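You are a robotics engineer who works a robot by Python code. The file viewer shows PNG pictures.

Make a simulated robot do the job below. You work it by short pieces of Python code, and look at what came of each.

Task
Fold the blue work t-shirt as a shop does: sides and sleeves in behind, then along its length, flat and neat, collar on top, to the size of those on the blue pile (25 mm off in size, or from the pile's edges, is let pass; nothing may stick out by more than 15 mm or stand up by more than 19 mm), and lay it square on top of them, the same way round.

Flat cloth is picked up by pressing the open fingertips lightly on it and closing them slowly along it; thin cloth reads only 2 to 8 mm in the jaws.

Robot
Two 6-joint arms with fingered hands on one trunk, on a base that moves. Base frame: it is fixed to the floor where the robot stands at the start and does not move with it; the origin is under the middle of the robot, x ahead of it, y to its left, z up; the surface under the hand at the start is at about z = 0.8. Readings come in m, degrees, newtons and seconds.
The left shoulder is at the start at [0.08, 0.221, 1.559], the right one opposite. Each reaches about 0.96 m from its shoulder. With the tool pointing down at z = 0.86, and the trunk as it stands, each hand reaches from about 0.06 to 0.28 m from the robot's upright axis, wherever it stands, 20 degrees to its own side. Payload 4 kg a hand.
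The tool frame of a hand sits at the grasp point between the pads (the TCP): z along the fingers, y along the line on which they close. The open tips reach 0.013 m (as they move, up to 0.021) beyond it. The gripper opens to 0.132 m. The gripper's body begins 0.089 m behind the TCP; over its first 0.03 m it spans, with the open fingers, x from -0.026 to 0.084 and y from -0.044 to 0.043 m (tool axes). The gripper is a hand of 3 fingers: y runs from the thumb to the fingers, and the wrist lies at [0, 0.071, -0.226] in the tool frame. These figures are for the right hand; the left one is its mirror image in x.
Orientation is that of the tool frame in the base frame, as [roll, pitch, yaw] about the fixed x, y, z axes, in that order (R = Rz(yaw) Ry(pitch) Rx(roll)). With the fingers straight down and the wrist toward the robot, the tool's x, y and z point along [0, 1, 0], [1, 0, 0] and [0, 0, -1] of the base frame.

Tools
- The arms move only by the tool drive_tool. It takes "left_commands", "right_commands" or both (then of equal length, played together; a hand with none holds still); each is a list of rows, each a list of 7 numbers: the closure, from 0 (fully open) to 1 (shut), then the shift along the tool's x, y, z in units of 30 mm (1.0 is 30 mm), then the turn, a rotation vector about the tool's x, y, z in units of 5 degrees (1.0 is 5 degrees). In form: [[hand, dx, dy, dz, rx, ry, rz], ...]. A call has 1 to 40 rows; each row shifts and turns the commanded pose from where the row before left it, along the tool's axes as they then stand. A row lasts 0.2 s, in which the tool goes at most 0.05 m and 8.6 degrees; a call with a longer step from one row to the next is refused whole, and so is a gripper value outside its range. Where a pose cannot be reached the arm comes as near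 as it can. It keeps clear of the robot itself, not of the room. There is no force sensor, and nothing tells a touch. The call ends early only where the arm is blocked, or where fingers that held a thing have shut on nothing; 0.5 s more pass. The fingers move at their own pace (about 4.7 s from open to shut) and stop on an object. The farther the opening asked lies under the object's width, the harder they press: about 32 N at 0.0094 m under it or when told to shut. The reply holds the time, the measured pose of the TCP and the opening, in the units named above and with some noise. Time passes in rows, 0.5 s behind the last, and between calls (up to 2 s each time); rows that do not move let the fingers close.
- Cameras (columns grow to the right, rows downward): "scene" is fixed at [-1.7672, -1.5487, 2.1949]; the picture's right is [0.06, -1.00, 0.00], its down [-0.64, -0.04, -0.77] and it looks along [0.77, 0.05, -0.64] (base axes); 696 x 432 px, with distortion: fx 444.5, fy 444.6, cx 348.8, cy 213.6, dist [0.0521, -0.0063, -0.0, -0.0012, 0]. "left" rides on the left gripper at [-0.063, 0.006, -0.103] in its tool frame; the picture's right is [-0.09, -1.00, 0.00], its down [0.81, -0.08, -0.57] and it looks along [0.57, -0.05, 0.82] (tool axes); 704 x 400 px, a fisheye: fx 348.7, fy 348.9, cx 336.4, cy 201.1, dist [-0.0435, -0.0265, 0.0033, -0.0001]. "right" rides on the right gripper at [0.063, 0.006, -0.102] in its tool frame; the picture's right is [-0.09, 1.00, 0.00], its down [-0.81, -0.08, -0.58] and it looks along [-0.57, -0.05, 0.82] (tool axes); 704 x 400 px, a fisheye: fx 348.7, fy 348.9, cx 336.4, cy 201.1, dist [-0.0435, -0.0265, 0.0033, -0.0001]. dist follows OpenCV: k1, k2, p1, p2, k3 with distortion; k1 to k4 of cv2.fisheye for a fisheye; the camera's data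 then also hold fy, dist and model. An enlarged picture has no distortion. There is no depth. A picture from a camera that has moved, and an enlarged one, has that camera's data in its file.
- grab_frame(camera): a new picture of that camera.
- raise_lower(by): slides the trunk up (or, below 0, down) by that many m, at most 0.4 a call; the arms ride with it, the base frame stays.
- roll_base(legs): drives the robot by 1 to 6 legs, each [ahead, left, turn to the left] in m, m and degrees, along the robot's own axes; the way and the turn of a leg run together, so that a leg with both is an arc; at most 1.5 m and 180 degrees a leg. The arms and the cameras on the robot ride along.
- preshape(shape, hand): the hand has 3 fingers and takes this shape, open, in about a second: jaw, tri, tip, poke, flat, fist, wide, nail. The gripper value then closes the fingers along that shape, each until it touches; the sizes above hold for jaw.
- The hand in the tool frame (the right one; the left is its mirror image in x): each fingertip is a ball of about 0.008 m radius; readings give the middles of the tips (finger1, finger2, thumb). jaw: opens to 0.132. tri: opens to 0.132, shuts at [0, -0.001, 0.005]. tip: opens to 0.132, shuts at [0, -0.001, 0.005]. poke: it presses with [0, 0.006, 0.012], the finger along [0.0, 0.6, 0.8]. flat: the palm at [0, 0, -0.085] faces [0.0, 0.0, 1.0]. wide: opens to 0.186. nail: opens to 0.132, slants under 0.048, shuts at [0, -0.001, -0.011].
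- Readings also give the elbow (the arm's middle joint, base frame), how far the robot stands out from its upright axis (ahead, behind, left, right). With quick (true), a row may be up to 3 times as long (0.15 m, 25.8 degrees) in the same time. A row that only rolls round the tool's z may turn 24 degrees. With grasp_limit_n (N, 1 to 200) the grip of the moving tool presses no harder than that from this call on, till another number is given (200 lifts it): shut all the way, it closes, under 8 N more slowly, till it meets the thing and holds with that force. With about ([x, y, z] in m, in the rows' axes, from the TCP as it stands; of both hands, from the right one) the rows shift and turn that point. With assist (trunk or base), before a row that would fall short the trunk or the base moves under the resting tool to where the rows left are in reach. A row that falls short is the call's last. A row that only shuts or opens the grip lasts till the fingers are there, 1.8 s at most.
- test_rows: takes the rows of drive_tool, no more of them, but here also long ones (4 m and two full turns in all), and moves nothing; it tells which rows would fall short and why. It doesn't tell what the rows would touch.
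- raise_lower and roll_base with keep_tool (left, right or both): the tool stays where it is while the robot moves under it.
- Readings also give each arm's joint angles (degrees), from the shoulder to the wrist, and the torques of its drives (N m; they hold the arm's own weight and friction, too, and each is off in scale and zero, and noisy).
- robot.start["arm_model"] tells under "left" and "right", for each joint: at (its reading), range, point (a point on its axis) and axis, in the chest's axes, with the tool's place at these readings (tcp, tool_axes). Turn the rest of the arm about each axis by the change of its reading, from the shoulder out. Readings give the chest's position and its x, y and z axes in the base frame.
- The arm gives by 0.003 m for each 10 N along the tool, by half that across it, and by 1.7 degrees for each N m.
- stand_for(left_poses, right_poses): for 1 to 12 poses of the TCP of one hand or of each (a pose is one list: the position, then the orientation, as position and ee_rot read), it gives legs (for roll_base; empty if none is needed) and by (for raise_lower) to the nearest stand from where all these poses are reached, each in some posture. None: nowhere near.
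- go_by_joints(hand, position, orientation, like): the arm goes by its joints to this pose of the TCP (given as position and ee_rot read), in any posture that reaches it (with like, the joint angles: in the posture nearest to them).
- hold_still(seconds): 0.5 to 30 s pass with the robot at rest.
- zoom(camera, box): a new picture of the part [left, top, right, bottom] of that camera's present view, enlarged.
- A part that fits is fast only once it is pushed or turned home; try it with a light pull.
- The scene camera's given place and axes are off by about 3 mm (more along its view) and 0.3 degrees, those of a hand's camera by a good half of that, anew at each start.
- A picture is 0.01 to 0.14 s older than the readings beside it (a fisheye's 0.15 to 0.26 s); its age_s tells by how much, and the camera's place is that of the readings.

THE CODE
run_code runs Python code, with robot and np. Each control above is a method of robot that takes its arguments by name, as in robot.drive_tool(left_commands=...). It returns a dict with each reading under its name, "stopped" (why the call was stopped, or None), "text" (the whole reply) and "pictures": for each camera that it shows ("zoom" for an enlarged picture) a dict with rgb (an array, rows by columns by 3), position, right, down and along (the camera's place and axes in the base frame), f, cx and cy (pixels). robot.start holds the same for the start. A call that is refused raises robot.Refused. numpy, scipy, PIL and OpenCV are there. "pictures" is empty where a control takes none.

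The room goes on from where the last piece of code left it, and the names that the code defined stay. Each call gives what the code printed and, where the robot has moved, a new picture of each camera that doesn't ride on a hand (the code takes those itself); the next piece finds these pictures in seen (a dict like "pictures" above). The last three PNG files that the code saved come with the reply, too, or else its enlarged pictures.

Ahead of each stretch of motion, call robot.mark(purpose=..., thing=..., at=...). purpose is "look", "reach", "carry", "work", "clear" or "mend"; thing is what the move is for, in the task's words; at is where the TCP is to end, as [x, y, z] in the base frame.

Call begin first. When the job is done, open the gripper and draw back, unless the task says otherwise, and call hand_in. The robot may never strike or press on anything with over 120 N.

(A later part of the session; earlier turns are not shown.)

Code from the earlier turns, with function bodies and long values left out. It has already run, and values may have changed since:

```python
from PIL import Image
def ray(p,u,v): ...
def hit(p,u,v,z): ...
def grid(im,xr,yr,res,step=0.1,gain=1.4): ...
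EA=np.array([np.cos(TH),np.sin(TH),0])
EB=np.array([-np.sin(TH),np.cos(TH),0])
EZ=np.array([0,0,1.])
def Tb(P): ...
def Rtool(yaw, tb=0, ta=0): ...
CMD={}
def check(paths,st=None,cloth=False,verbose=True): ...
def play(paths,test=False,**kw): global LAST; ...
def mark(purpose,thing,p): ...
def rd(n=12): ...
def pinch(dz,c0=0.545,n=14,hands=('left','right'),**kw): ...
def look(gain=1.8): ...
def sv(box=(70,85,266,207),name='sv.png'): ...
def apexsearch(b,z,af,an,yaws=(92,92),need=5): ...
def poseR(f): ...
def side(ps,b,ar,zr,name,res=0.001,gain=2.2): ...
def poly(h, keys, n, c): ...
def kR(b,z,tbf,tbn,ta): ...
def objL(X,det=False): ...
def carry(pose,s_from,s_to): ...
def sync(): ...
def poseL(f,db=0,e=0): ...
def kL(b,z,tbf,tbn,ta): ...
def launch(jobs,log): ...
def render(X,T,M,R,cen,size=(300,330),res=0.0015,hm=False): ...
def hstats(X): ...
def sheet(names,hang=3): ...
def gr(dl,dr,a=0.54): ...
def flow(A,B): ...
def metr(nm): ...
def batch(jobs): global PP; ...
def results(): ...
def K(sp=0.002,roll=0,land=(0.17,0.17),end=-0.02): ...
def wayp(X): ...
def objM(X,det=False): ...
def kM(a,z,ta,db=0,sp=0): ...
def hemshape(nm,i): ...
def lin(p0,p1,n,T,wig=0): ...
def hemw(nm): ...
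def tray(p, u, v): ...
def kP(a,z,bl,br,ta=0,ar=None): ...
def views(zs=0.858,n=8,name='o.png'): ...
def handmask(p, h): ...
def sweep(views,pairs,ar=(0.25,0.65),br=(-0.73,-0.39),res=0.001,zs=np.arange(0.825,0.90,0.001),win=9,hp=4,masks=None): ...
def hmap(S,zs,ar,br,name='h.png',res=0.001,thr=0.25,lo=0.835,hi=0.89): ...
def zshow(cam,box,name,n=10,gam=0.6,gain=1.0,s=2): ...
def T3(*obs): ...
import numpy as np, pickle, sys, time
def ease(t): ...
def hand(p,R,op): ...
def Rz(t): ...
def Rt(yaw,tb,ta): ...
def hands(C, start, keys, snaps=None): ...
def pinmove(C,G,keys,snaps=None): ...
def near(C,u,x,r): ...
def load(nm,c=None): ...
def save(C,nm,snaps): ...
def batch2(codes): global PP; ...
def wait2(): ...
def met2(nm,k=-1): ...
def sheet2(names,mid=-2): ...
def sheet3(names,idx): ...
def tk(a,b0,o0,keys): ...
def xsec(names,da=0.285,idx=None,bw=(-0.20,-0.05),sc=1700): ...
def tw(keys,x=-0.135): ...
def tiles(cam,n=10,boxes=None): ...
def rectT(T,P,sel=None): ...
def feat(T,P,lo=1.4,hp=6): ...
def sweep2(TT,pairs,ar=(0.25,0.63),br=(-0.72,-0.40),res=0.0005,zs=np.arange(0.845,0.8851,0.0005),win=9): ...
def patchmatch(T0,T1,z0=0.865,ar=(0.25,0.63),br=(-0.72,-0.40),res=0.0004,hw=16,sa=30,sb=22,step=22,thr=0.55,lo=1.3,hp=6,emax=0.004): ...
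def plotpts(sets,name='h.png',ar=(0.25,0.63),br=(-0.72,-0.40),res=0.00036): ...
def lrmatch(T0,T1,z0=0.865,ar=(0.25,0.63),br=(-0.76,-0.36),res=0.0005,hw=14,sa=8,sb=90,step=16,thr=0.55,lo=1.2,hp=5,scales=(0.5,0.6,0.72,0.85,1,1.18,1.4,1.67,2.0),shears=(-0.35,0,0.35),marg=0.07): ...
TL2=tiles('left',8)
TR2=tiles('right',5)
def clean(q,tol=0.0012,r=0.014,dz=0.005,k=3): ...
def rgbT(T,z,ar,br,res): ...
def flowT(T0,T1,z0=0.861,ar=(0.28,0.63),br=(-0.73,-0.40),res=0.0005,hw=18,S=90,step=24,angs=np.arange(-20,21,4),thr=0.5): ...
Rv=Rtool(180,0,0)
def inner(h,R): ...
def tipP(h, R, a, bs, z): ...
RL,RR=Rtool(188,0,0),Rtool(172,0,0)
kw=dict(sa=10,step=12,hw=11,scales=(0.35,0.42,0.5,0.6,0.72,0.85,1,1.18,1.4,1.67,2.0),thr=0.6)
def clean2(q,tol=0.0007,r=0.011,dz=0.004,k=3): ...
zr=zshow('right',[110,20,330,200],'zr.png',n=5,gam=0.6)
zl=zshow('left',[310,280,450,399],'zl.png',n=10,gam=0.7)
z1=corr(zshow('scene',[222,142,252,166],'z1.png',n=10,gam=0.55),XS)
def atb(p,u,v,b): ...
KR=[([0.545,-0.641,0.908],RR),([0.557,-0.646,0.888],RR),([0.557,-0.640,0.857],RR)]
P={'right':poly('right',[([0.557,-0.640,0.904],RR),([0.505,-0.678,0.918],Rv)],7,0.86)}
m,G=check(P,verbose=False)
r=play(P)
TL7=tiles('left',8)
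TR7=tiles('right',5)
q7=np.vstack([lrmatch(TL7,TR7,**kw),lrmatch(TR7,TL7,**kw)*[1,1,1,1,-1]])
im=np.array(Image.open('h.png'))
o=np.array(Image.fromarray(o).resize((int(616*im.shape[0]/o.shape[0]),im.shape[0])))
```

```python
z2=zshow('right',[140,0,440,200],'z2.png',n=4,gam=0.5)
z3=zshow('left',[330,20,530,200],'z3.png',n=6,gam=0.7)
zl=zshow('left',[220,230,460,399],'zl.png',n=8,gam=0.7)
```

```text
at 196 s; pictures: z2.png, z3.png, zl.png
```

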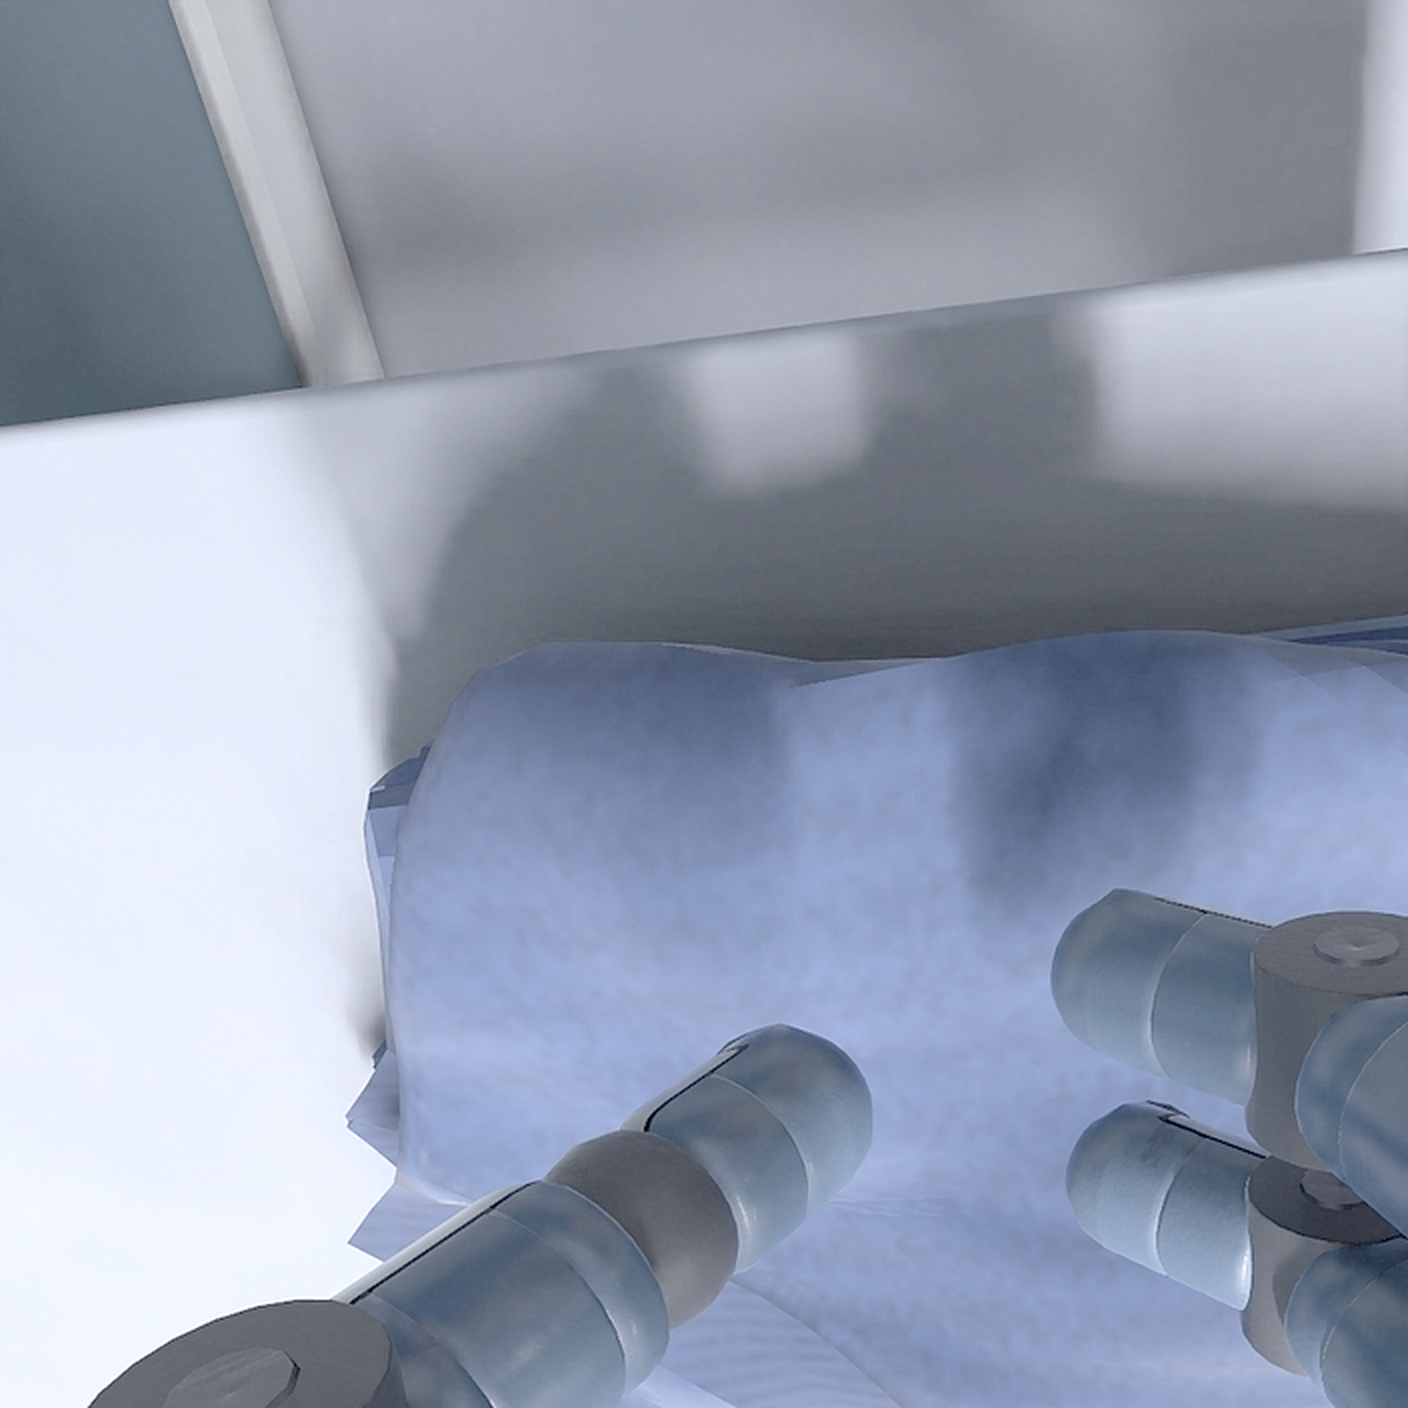

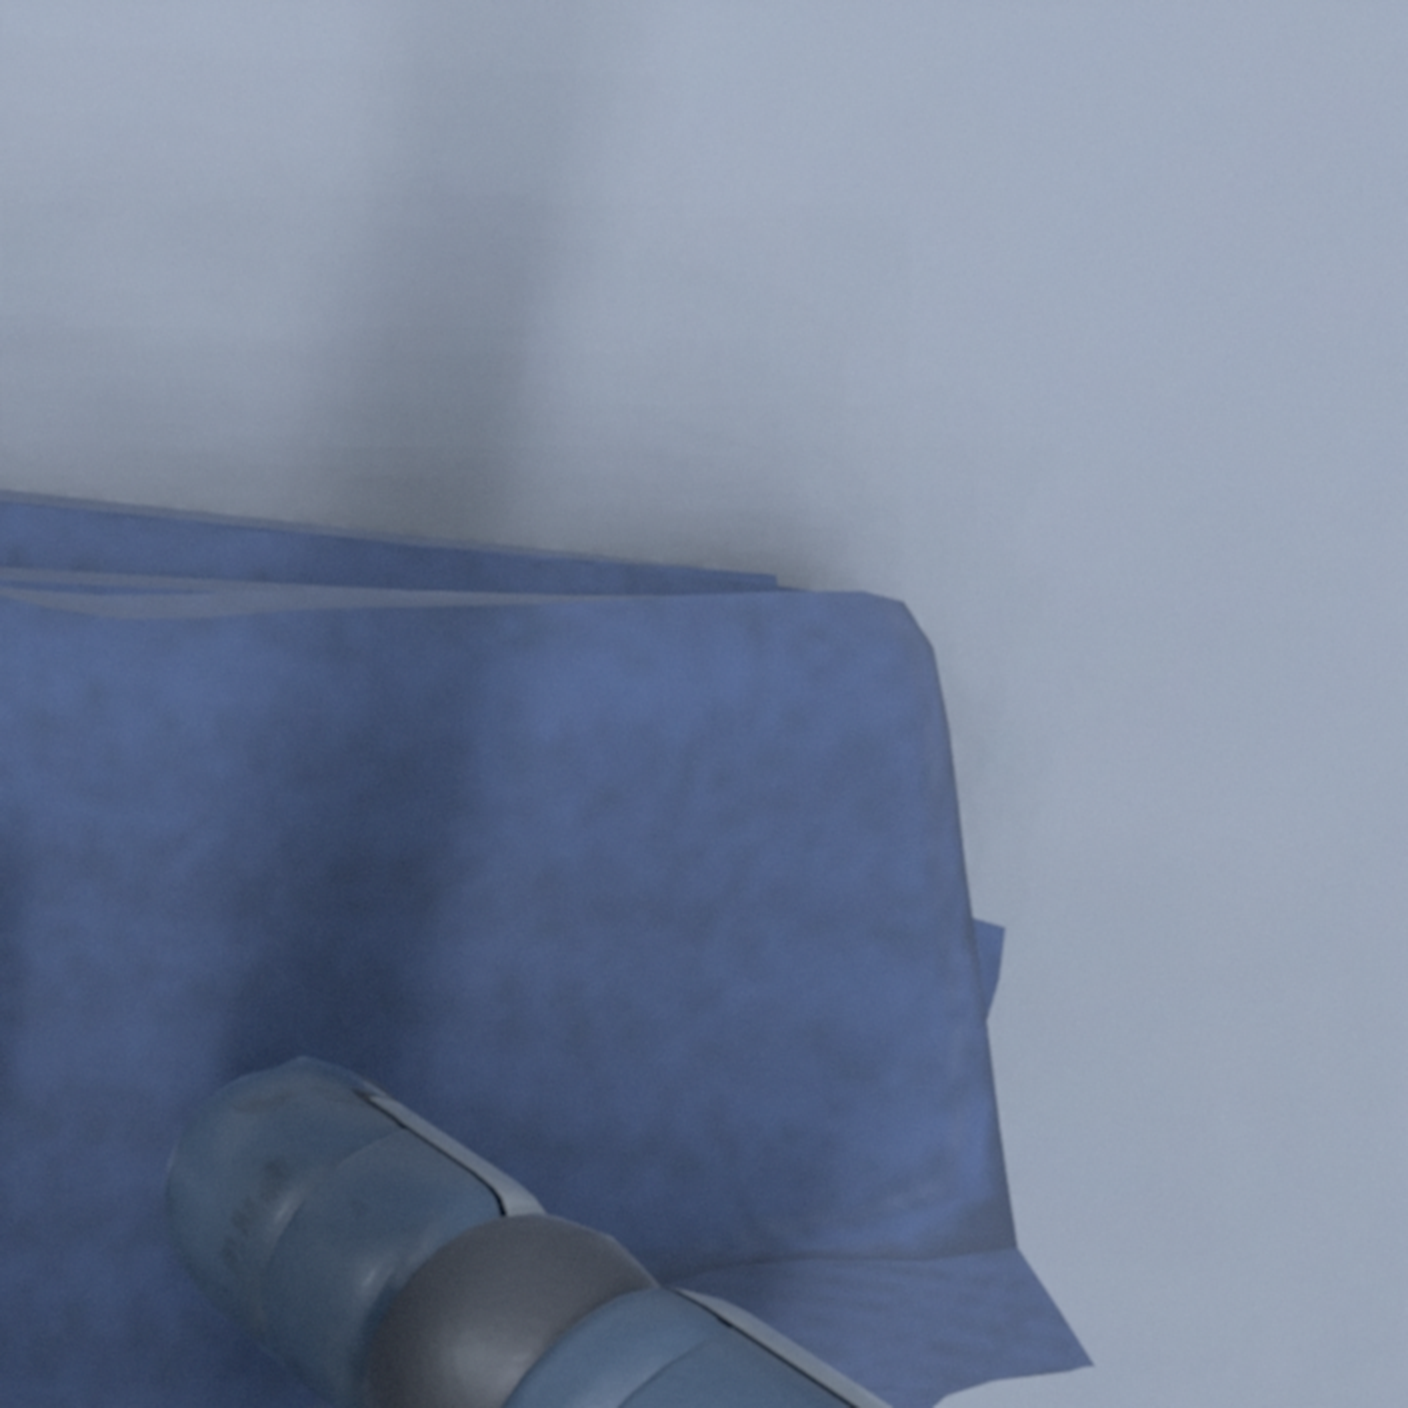

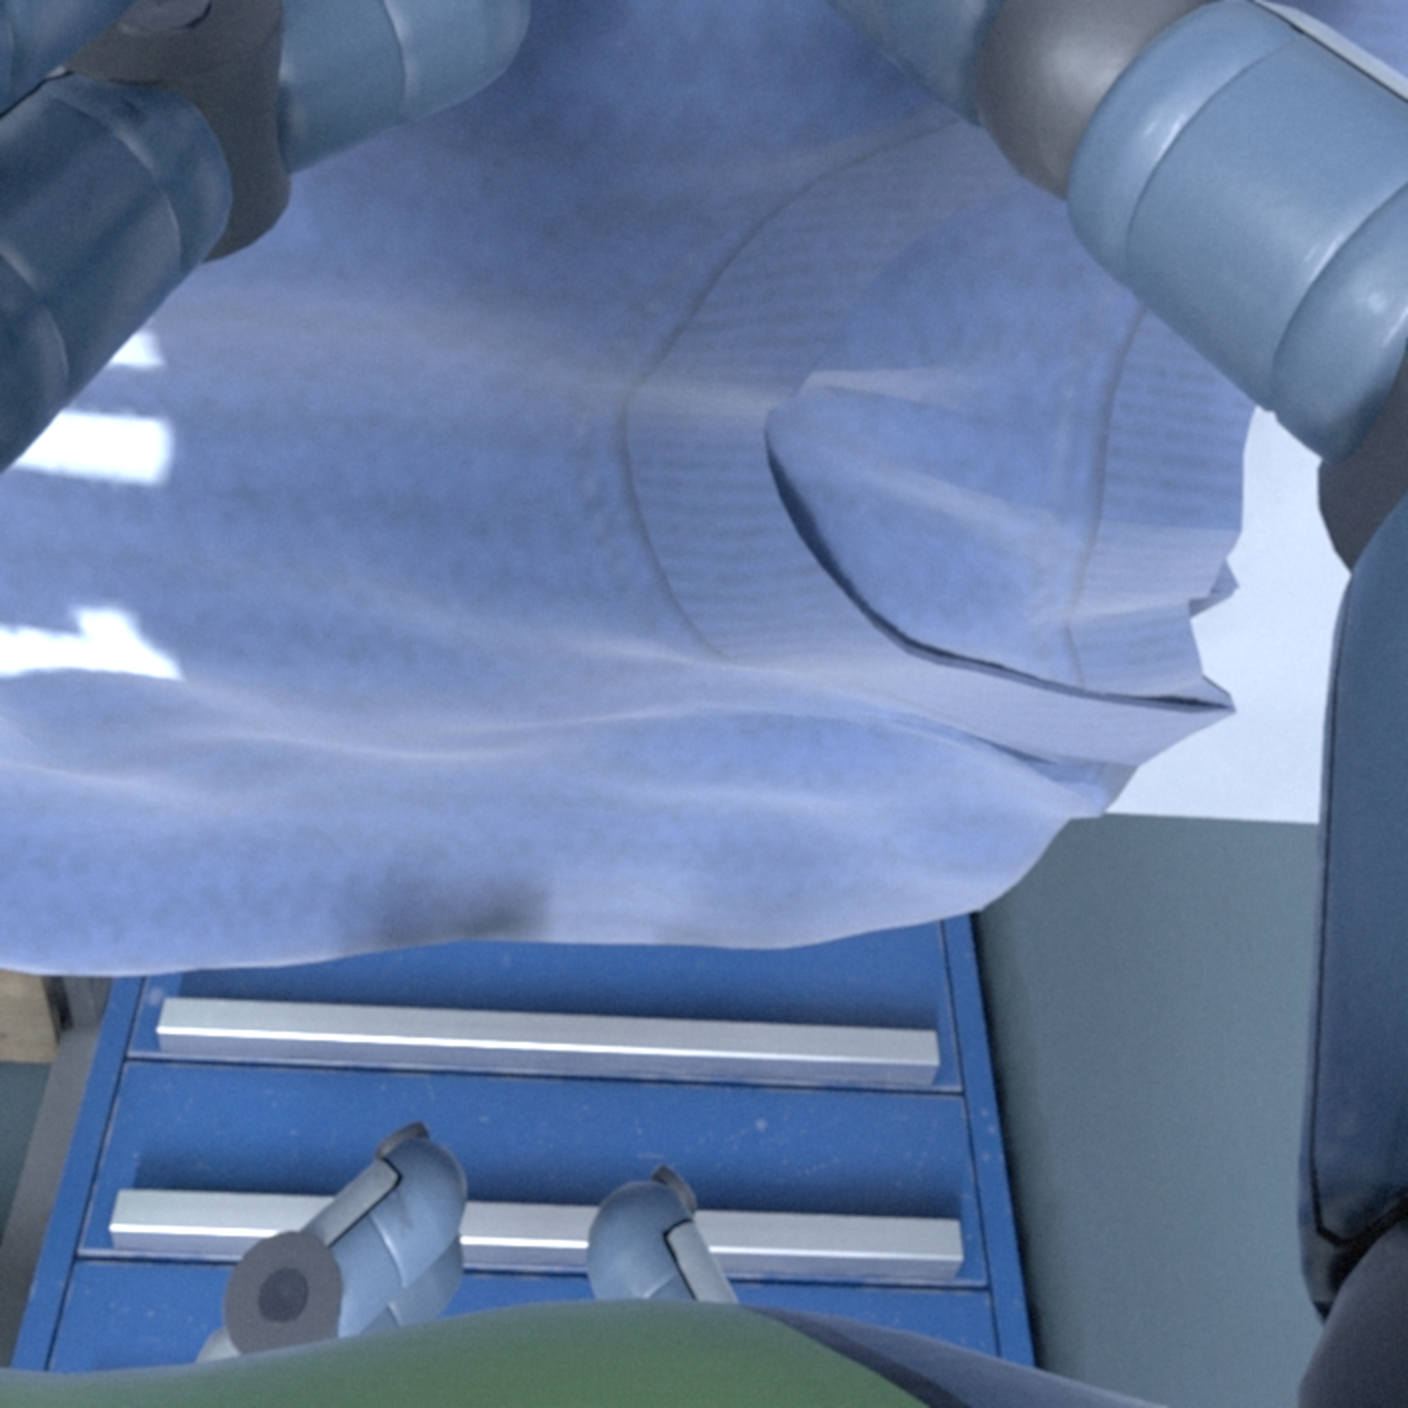

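```python
for u,v in ((490,668),(545,645),(600,641),(680,645),(820,660),(940,657),(1050,638),(1140,631),(1250,636),(1400,655)):
    print('R',(u,v),[Tb(hit(z2,u/2,v/2,z)).round(4) for z in (0.84,0.848)])
print('pile R',[Tb(hit(z2,1400/2,617/2,z)).round(4) for z in (0.805,0.815,0.83)])
for u,v in ((862,591),(904,602),(620,596),(400,588),(0,568)):
    print('L',(u,v),[Tb(hit(z3,u/2,v/2,z)).round(4) for z in (0.84,0.848)])
print('pile L',[Tb(hit(z3,776/2,575/2,z)).round(4) for z in (0.805,0.815,0.83)])
for u,v in ((80,977),(250,965),(780,948),(980,908),(450,757),(760,708)):
    print('sil',(u,v),[atb(zl,u/2,v/2,b)[[0,2]].round(4) for b in ((-0.68,-0.69) if v>900 else (-0.605,-0.615))])
def ztop(T,z,ar,br,res):
    xs=np.arange(ar[1],ar[0],-res); ys=np.arange(br[1],br[0],-res); A,B=np.meshgrid(xs,ys,indexing='ij'); P=A[...,None]*EA+B[...,None]*EB+z*EZ
    ims,sc=rectT(T,P); k=sc.argmax(0); g=np.exp(np.take_along_axis(ims,k[None],0)[0]); g=np.clip((g/np.percentile(g,35)/2.2)**0.7*255,0,255).astype(np.uint8); g[sc.max(0)<0]=0
    return np.array(grid(np.dstack([g]*3),ar,br,res,0.01,1.0))
Image.fromarray(np.hstack([ztop(TL7,0.83,(0.26,0.63),(-0.45,-0.39),0.00025),ztop(TR7,0.83,(0.26,0.63),(-0.73,-0.67),0.00025),ztop(TL2,0.83,(0.26,0.63),(-0.45,-0.39),0.00025),ztop(TR2,0.83,(0.26,0.63),(-0.73,-0.67),0.00025)])).save('e.png')
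```

```text
R (490, 668) [array([ 0.5676, -0.7083,  0.84  ]), array([ 0.5645, -0.7097,  0.848 ])]
R (545, 645) [array([ 0.5592, -0.7105,  0.84  ]), array([ 0.5565, -0.7118,  0.848 ])]
R (600, 641) [array([ 0.5516, -0.7103,  0.84  ]), array([ 0.5492, -0.7116,  0.848 ])]
R (680, 645) [array([ 0.5409, -0.7088,  0.84  ]), array([ 0.539 , -0.7101,  0.848 ])]
R (820, 660) [array([ 0.5222, -0.7051,  0.84  ]), array([ 0.5212, -0.7066,  0.848 ])]
R (940, 657) [array([ 0.5058, -0.7039,  0.84  ]), array([ 0.5055, -0.7055,  0.848 ])]
R (1050, 638) [array([ 0.4907, -0.7049,  0.84  ]), array([ 0.4911, -0.7065,  0.848 ])]
R (1140, 631) [array([ 0.4786, -0.7047,  0.84  ]), array([ 0.4795, -0.7062,  0.848 ])]
R (1250, 636) [array([ 0.4638, -0.7026,  0.84  ]), array([ 0.4653, -0.7043,  0.848 ])]
R (1400, 655) [array([ 0.4433, -0.6983,  0.84  ]), array([ 0.4458, -0.7002,  0.848 ])]
pile R [array([ 0.4333, -0.696 ,  0.805 ]), array([ 0.4363, -0.6981,  0.815 ]), array([ 0.4408, -0.7011,  0.83  ])]
L (862, 591) [array([ 0.5779, -0.4116,  0.84  ]), array([ 0.5743, -0.4101,  0.848 ])]
L (904, 602) [array([ 0.582 , -0.4122,  0.84  ]), array([ 0.5783, -0.4106,  0.848 ])]
L (620, 596) [array([ 0.556 , -0.4142,  0.84  ]), array([ 0.5535, -0.4126,  0.848 ])]
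L (400, 588) [array([ 0.5359, -0.4155,  0.84  ]), array([ 0.5342, -0.4138,  0.848 ])]
L (0, 568) [array([ 0.4995, -0.4173,  0.84  ]), array([ 0.4995, -0.4155,  0.848 ])]
pile L [array([ 0.5835, -0.4175,  0.805 ]), array([ 0.5795, -0.4157,  0.815 ]), array([ 0.5736, -0.4129,  0.83  ])]
sil (80, 977) [array([0.4258, 0.875 ]), array([0.4234, 0.8703])]
sil (250, 965) [array([0.4539, 0.8717]), array([0.4524, 0.8668])]
sil (780, 948) [array([0.5468, 0.8643]), array([0.5484, 0.8592])]
sil (980, 908) [array([0.5847, 0.8552]), array([0.5875, 0.8498])]
sil (450, 757) [array([0.4876, 0.8773]), array([0.4871, 0.8711])]
sil (760, 708) [array([0.5336, 0.8664]), array([0.5351, 0.8597])]
at 196 s; pictures: e.png
```

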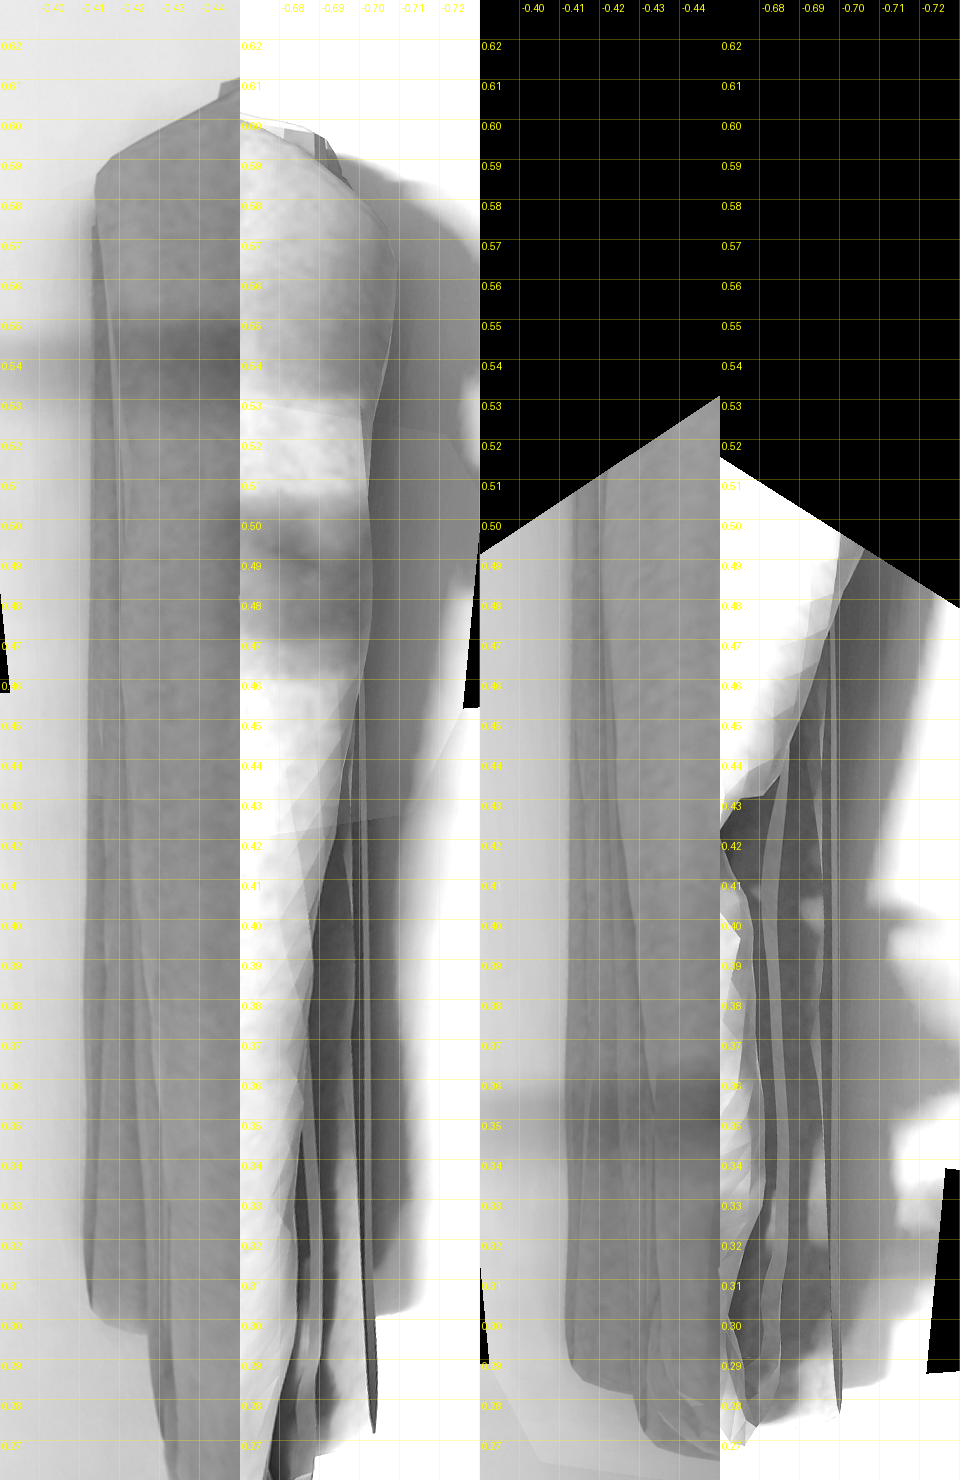

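```python
KL=[tipP('left',RL,0.545,-0.404,0.900),tipP('left',RL,0.561,-0.400,0.878),tipP('left',RL,0.562,-0.403,0.8545)]
P={'left':poly('left',KL,7,0.86)}
sv_=dict(CMD); CMD['left']=(P['left'][-1][0],P['left'][-1][1])
P['left']+=poly('left',[tipP('left',RL,0.562,-0.4245,0.8545)],5,0.86)
CMD.update(sv_)
m,G=check(P,verbose=False); print(m.round(0))
r=play(P,test=True)
assert 'every row is in reach' in r['text']
mark('mend','blue work t-shirt',P['left'][-1][0])
r=play(P)
z3=zshow('left',[200,130,420,380],'z3.png',n=8,gam=0.5)
zr=zshow('right',[215,260,415,399],'zr.png',n=4,gam=0.7)
```

```text
[ 9. 10. 10. 11. 11. 12. 12. 12. 12. 12. 12. 12.]
every row is in reach
left fingertips at the last pose, as now bent (base frame): [[0.44, -0.523, 0.855], [0.436, -0.547, 0.855], [0.473, -0.539, 0.856]]
t 199.0 stopped None stand [-0.041 -0.566  1.     1.55 ]
left [ 0.5785 -0.4021  0.8591] err mm [ 0.6 -0.2  0.1] deg [ 0.  -0.2  0. ] open 0.019 tipz [0.8547 0.8545 0.8555] q [-9.0, 18.7, 0.0, 57.0, -16.9, -37.7, -154.2] tq [-0.93, 15.67, -0.83, 5.69, -0.61, 0.61, -0.07]
right [ 0.5049 -0.6764  0.9189] err mm [-0.1  1.6  0.9] deg [-0.  -0.1 -0.1] open 0.0173 tipz [0.9132 0.9133 0.915 ] q [-14.8, 4.0, 0.0, 86.8, -12.9, -52.3, -159.7] tq [0.07, 10.72, 0.58, 6.36, -0.19, 0.49, -0.04]
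at 199 s; pictures: scene, z3.png, zr.png
```

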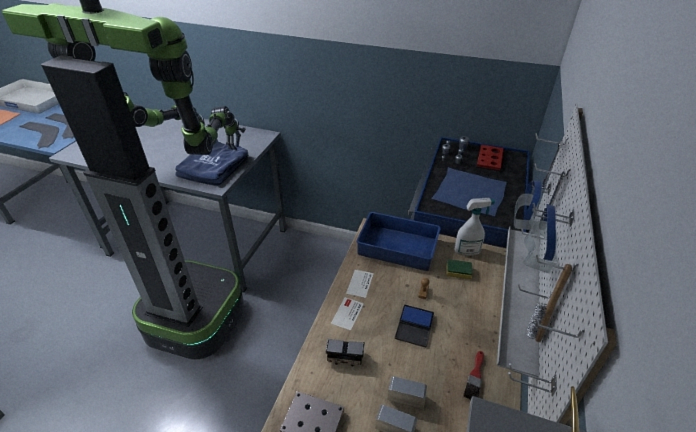

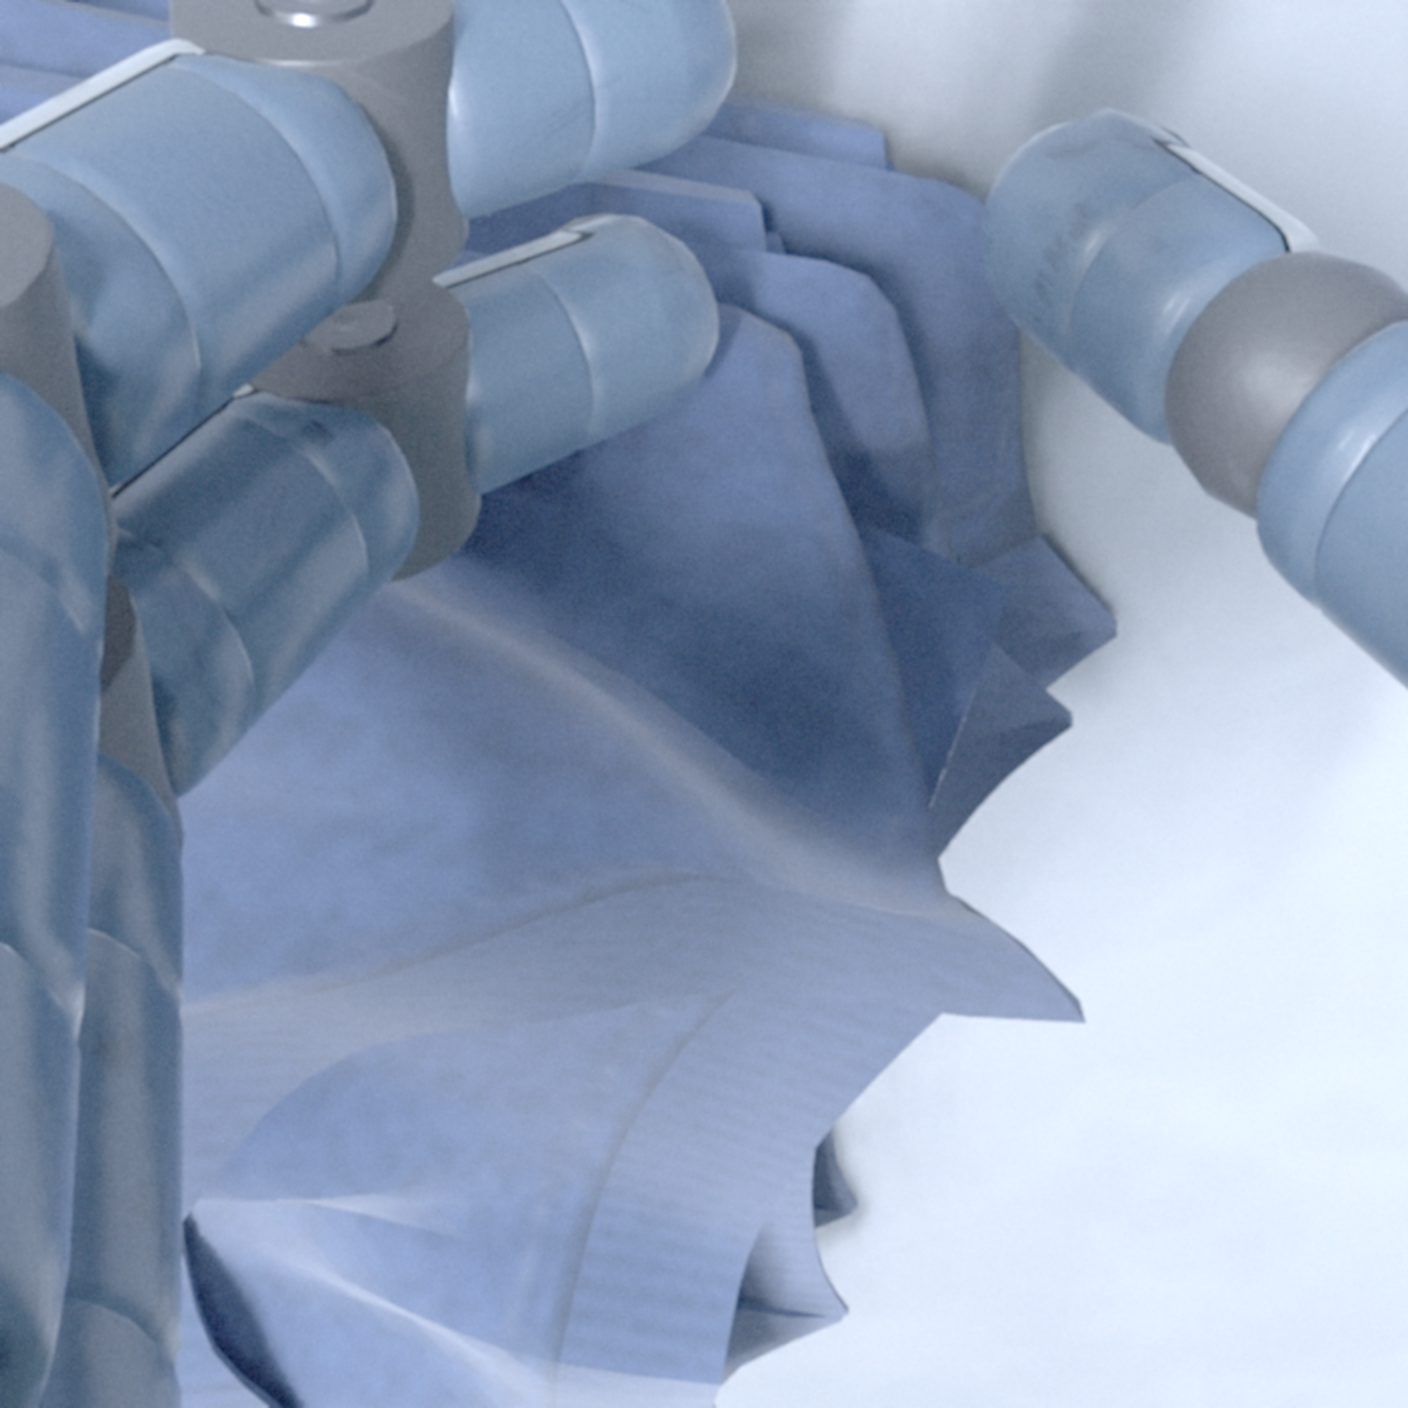

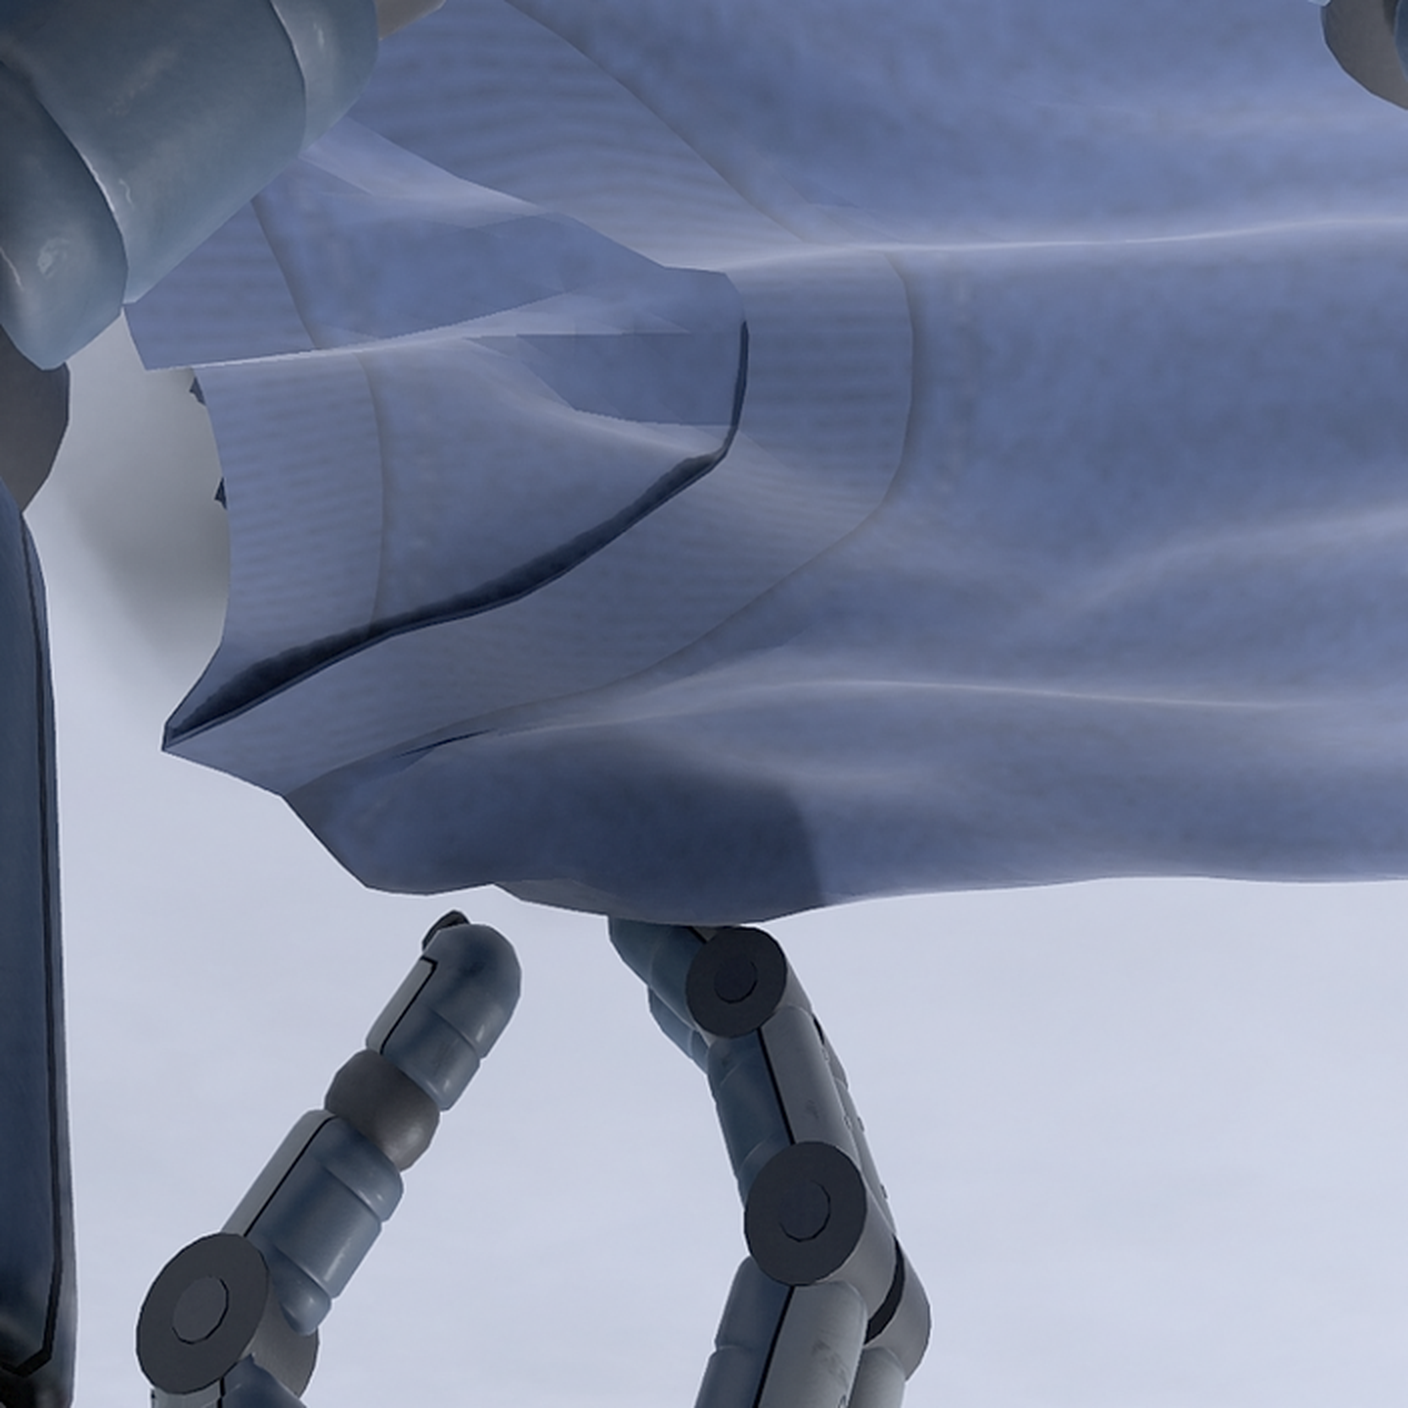

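```python
KL=[tipP('left',RL,0.562,-0.403,0.857),tipP('left',RL,0.558,-0.400,0.885),([0.55,-0.405,0.912],Rtool(185,0,0)),([0.505,-0.44,0.915],Rv)]
P={'left':poly('left',KL,10,0.86)}
m,G=check(P,verbose=False); print(m.round(0)); print(np.array([p[0] for p in P['left']]).round(3))
mark('clear','blue work t-shirt',[0.505,-0.44,0.915])
r=play(P)
z3=zshow('left',[330,20,530,200],'z3.png',n=6,gam=0.7)
zr=zshow('right',[215,260,415,399],'zr.png',n=4,gam=0.7)
TL8=tiles('left',8); TR8=tiles('right',5)
q8=np.vstack([lrmatch(TL8,TR8,**kw),lrmatch(TR8,TL8,**kw)*[1,1,1,1,-1]])
plotpts([clean2(q8)])
```

```text
[12. 12. 12. 11. 10. 10. 10.  9.  9.  9.]
[[ 0.578 -0.393  0.86 ]
 [ 0.578 -0.381  0.861]
 [ 0.576 -0.379  0.877]
 [ 0.571 -0.381  0.892]
 [ 0.56  -0.393  0.903]
 [ 0.549 -0.406  0.912]
 [ 0.535 -0.417  0.913]
 [ 0.522 -0.427  0.914]
 [ 0.512 -0.435  0.915]
 [ 0.505 -0.44   0.915]]
t 201.5 stopped None stand [-0.041 -0.566  1.     1.55 ]
left [ 0.506  -0.4393  0.9154] err mm [1.  0.7 0.4] deg [ 0.2 -0.2 -0. ] open 0.019 tipz [0.9111 0.9108 0.9118] q [-14.3, 4.8, 0.0, 85.2, -11.2, -51.0, -162.9] tq [-1.03, 10.66, -0.6, 6.18, -0.46, 0.54, -0.13]
right [ 0.5049 -0.6764  0.9189] err mm [-0.1  1.6  0.9] deg [-0.  -0.1 -0.1] open 0.0173 tipz [0.9132 0.9133 0.915 ] q [-14.8, 4.1, 0.0, 86.7, -12.9, -52.3, -159.8] tq [-0.02, 10.66, -0.06, 7.25, -0.16, 0.42, -0.05]
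inl 177 [ 0.0011  0.0071 -0.0051]
at 201 s; pictures: scene, z3.png, zr.png, h.png
```

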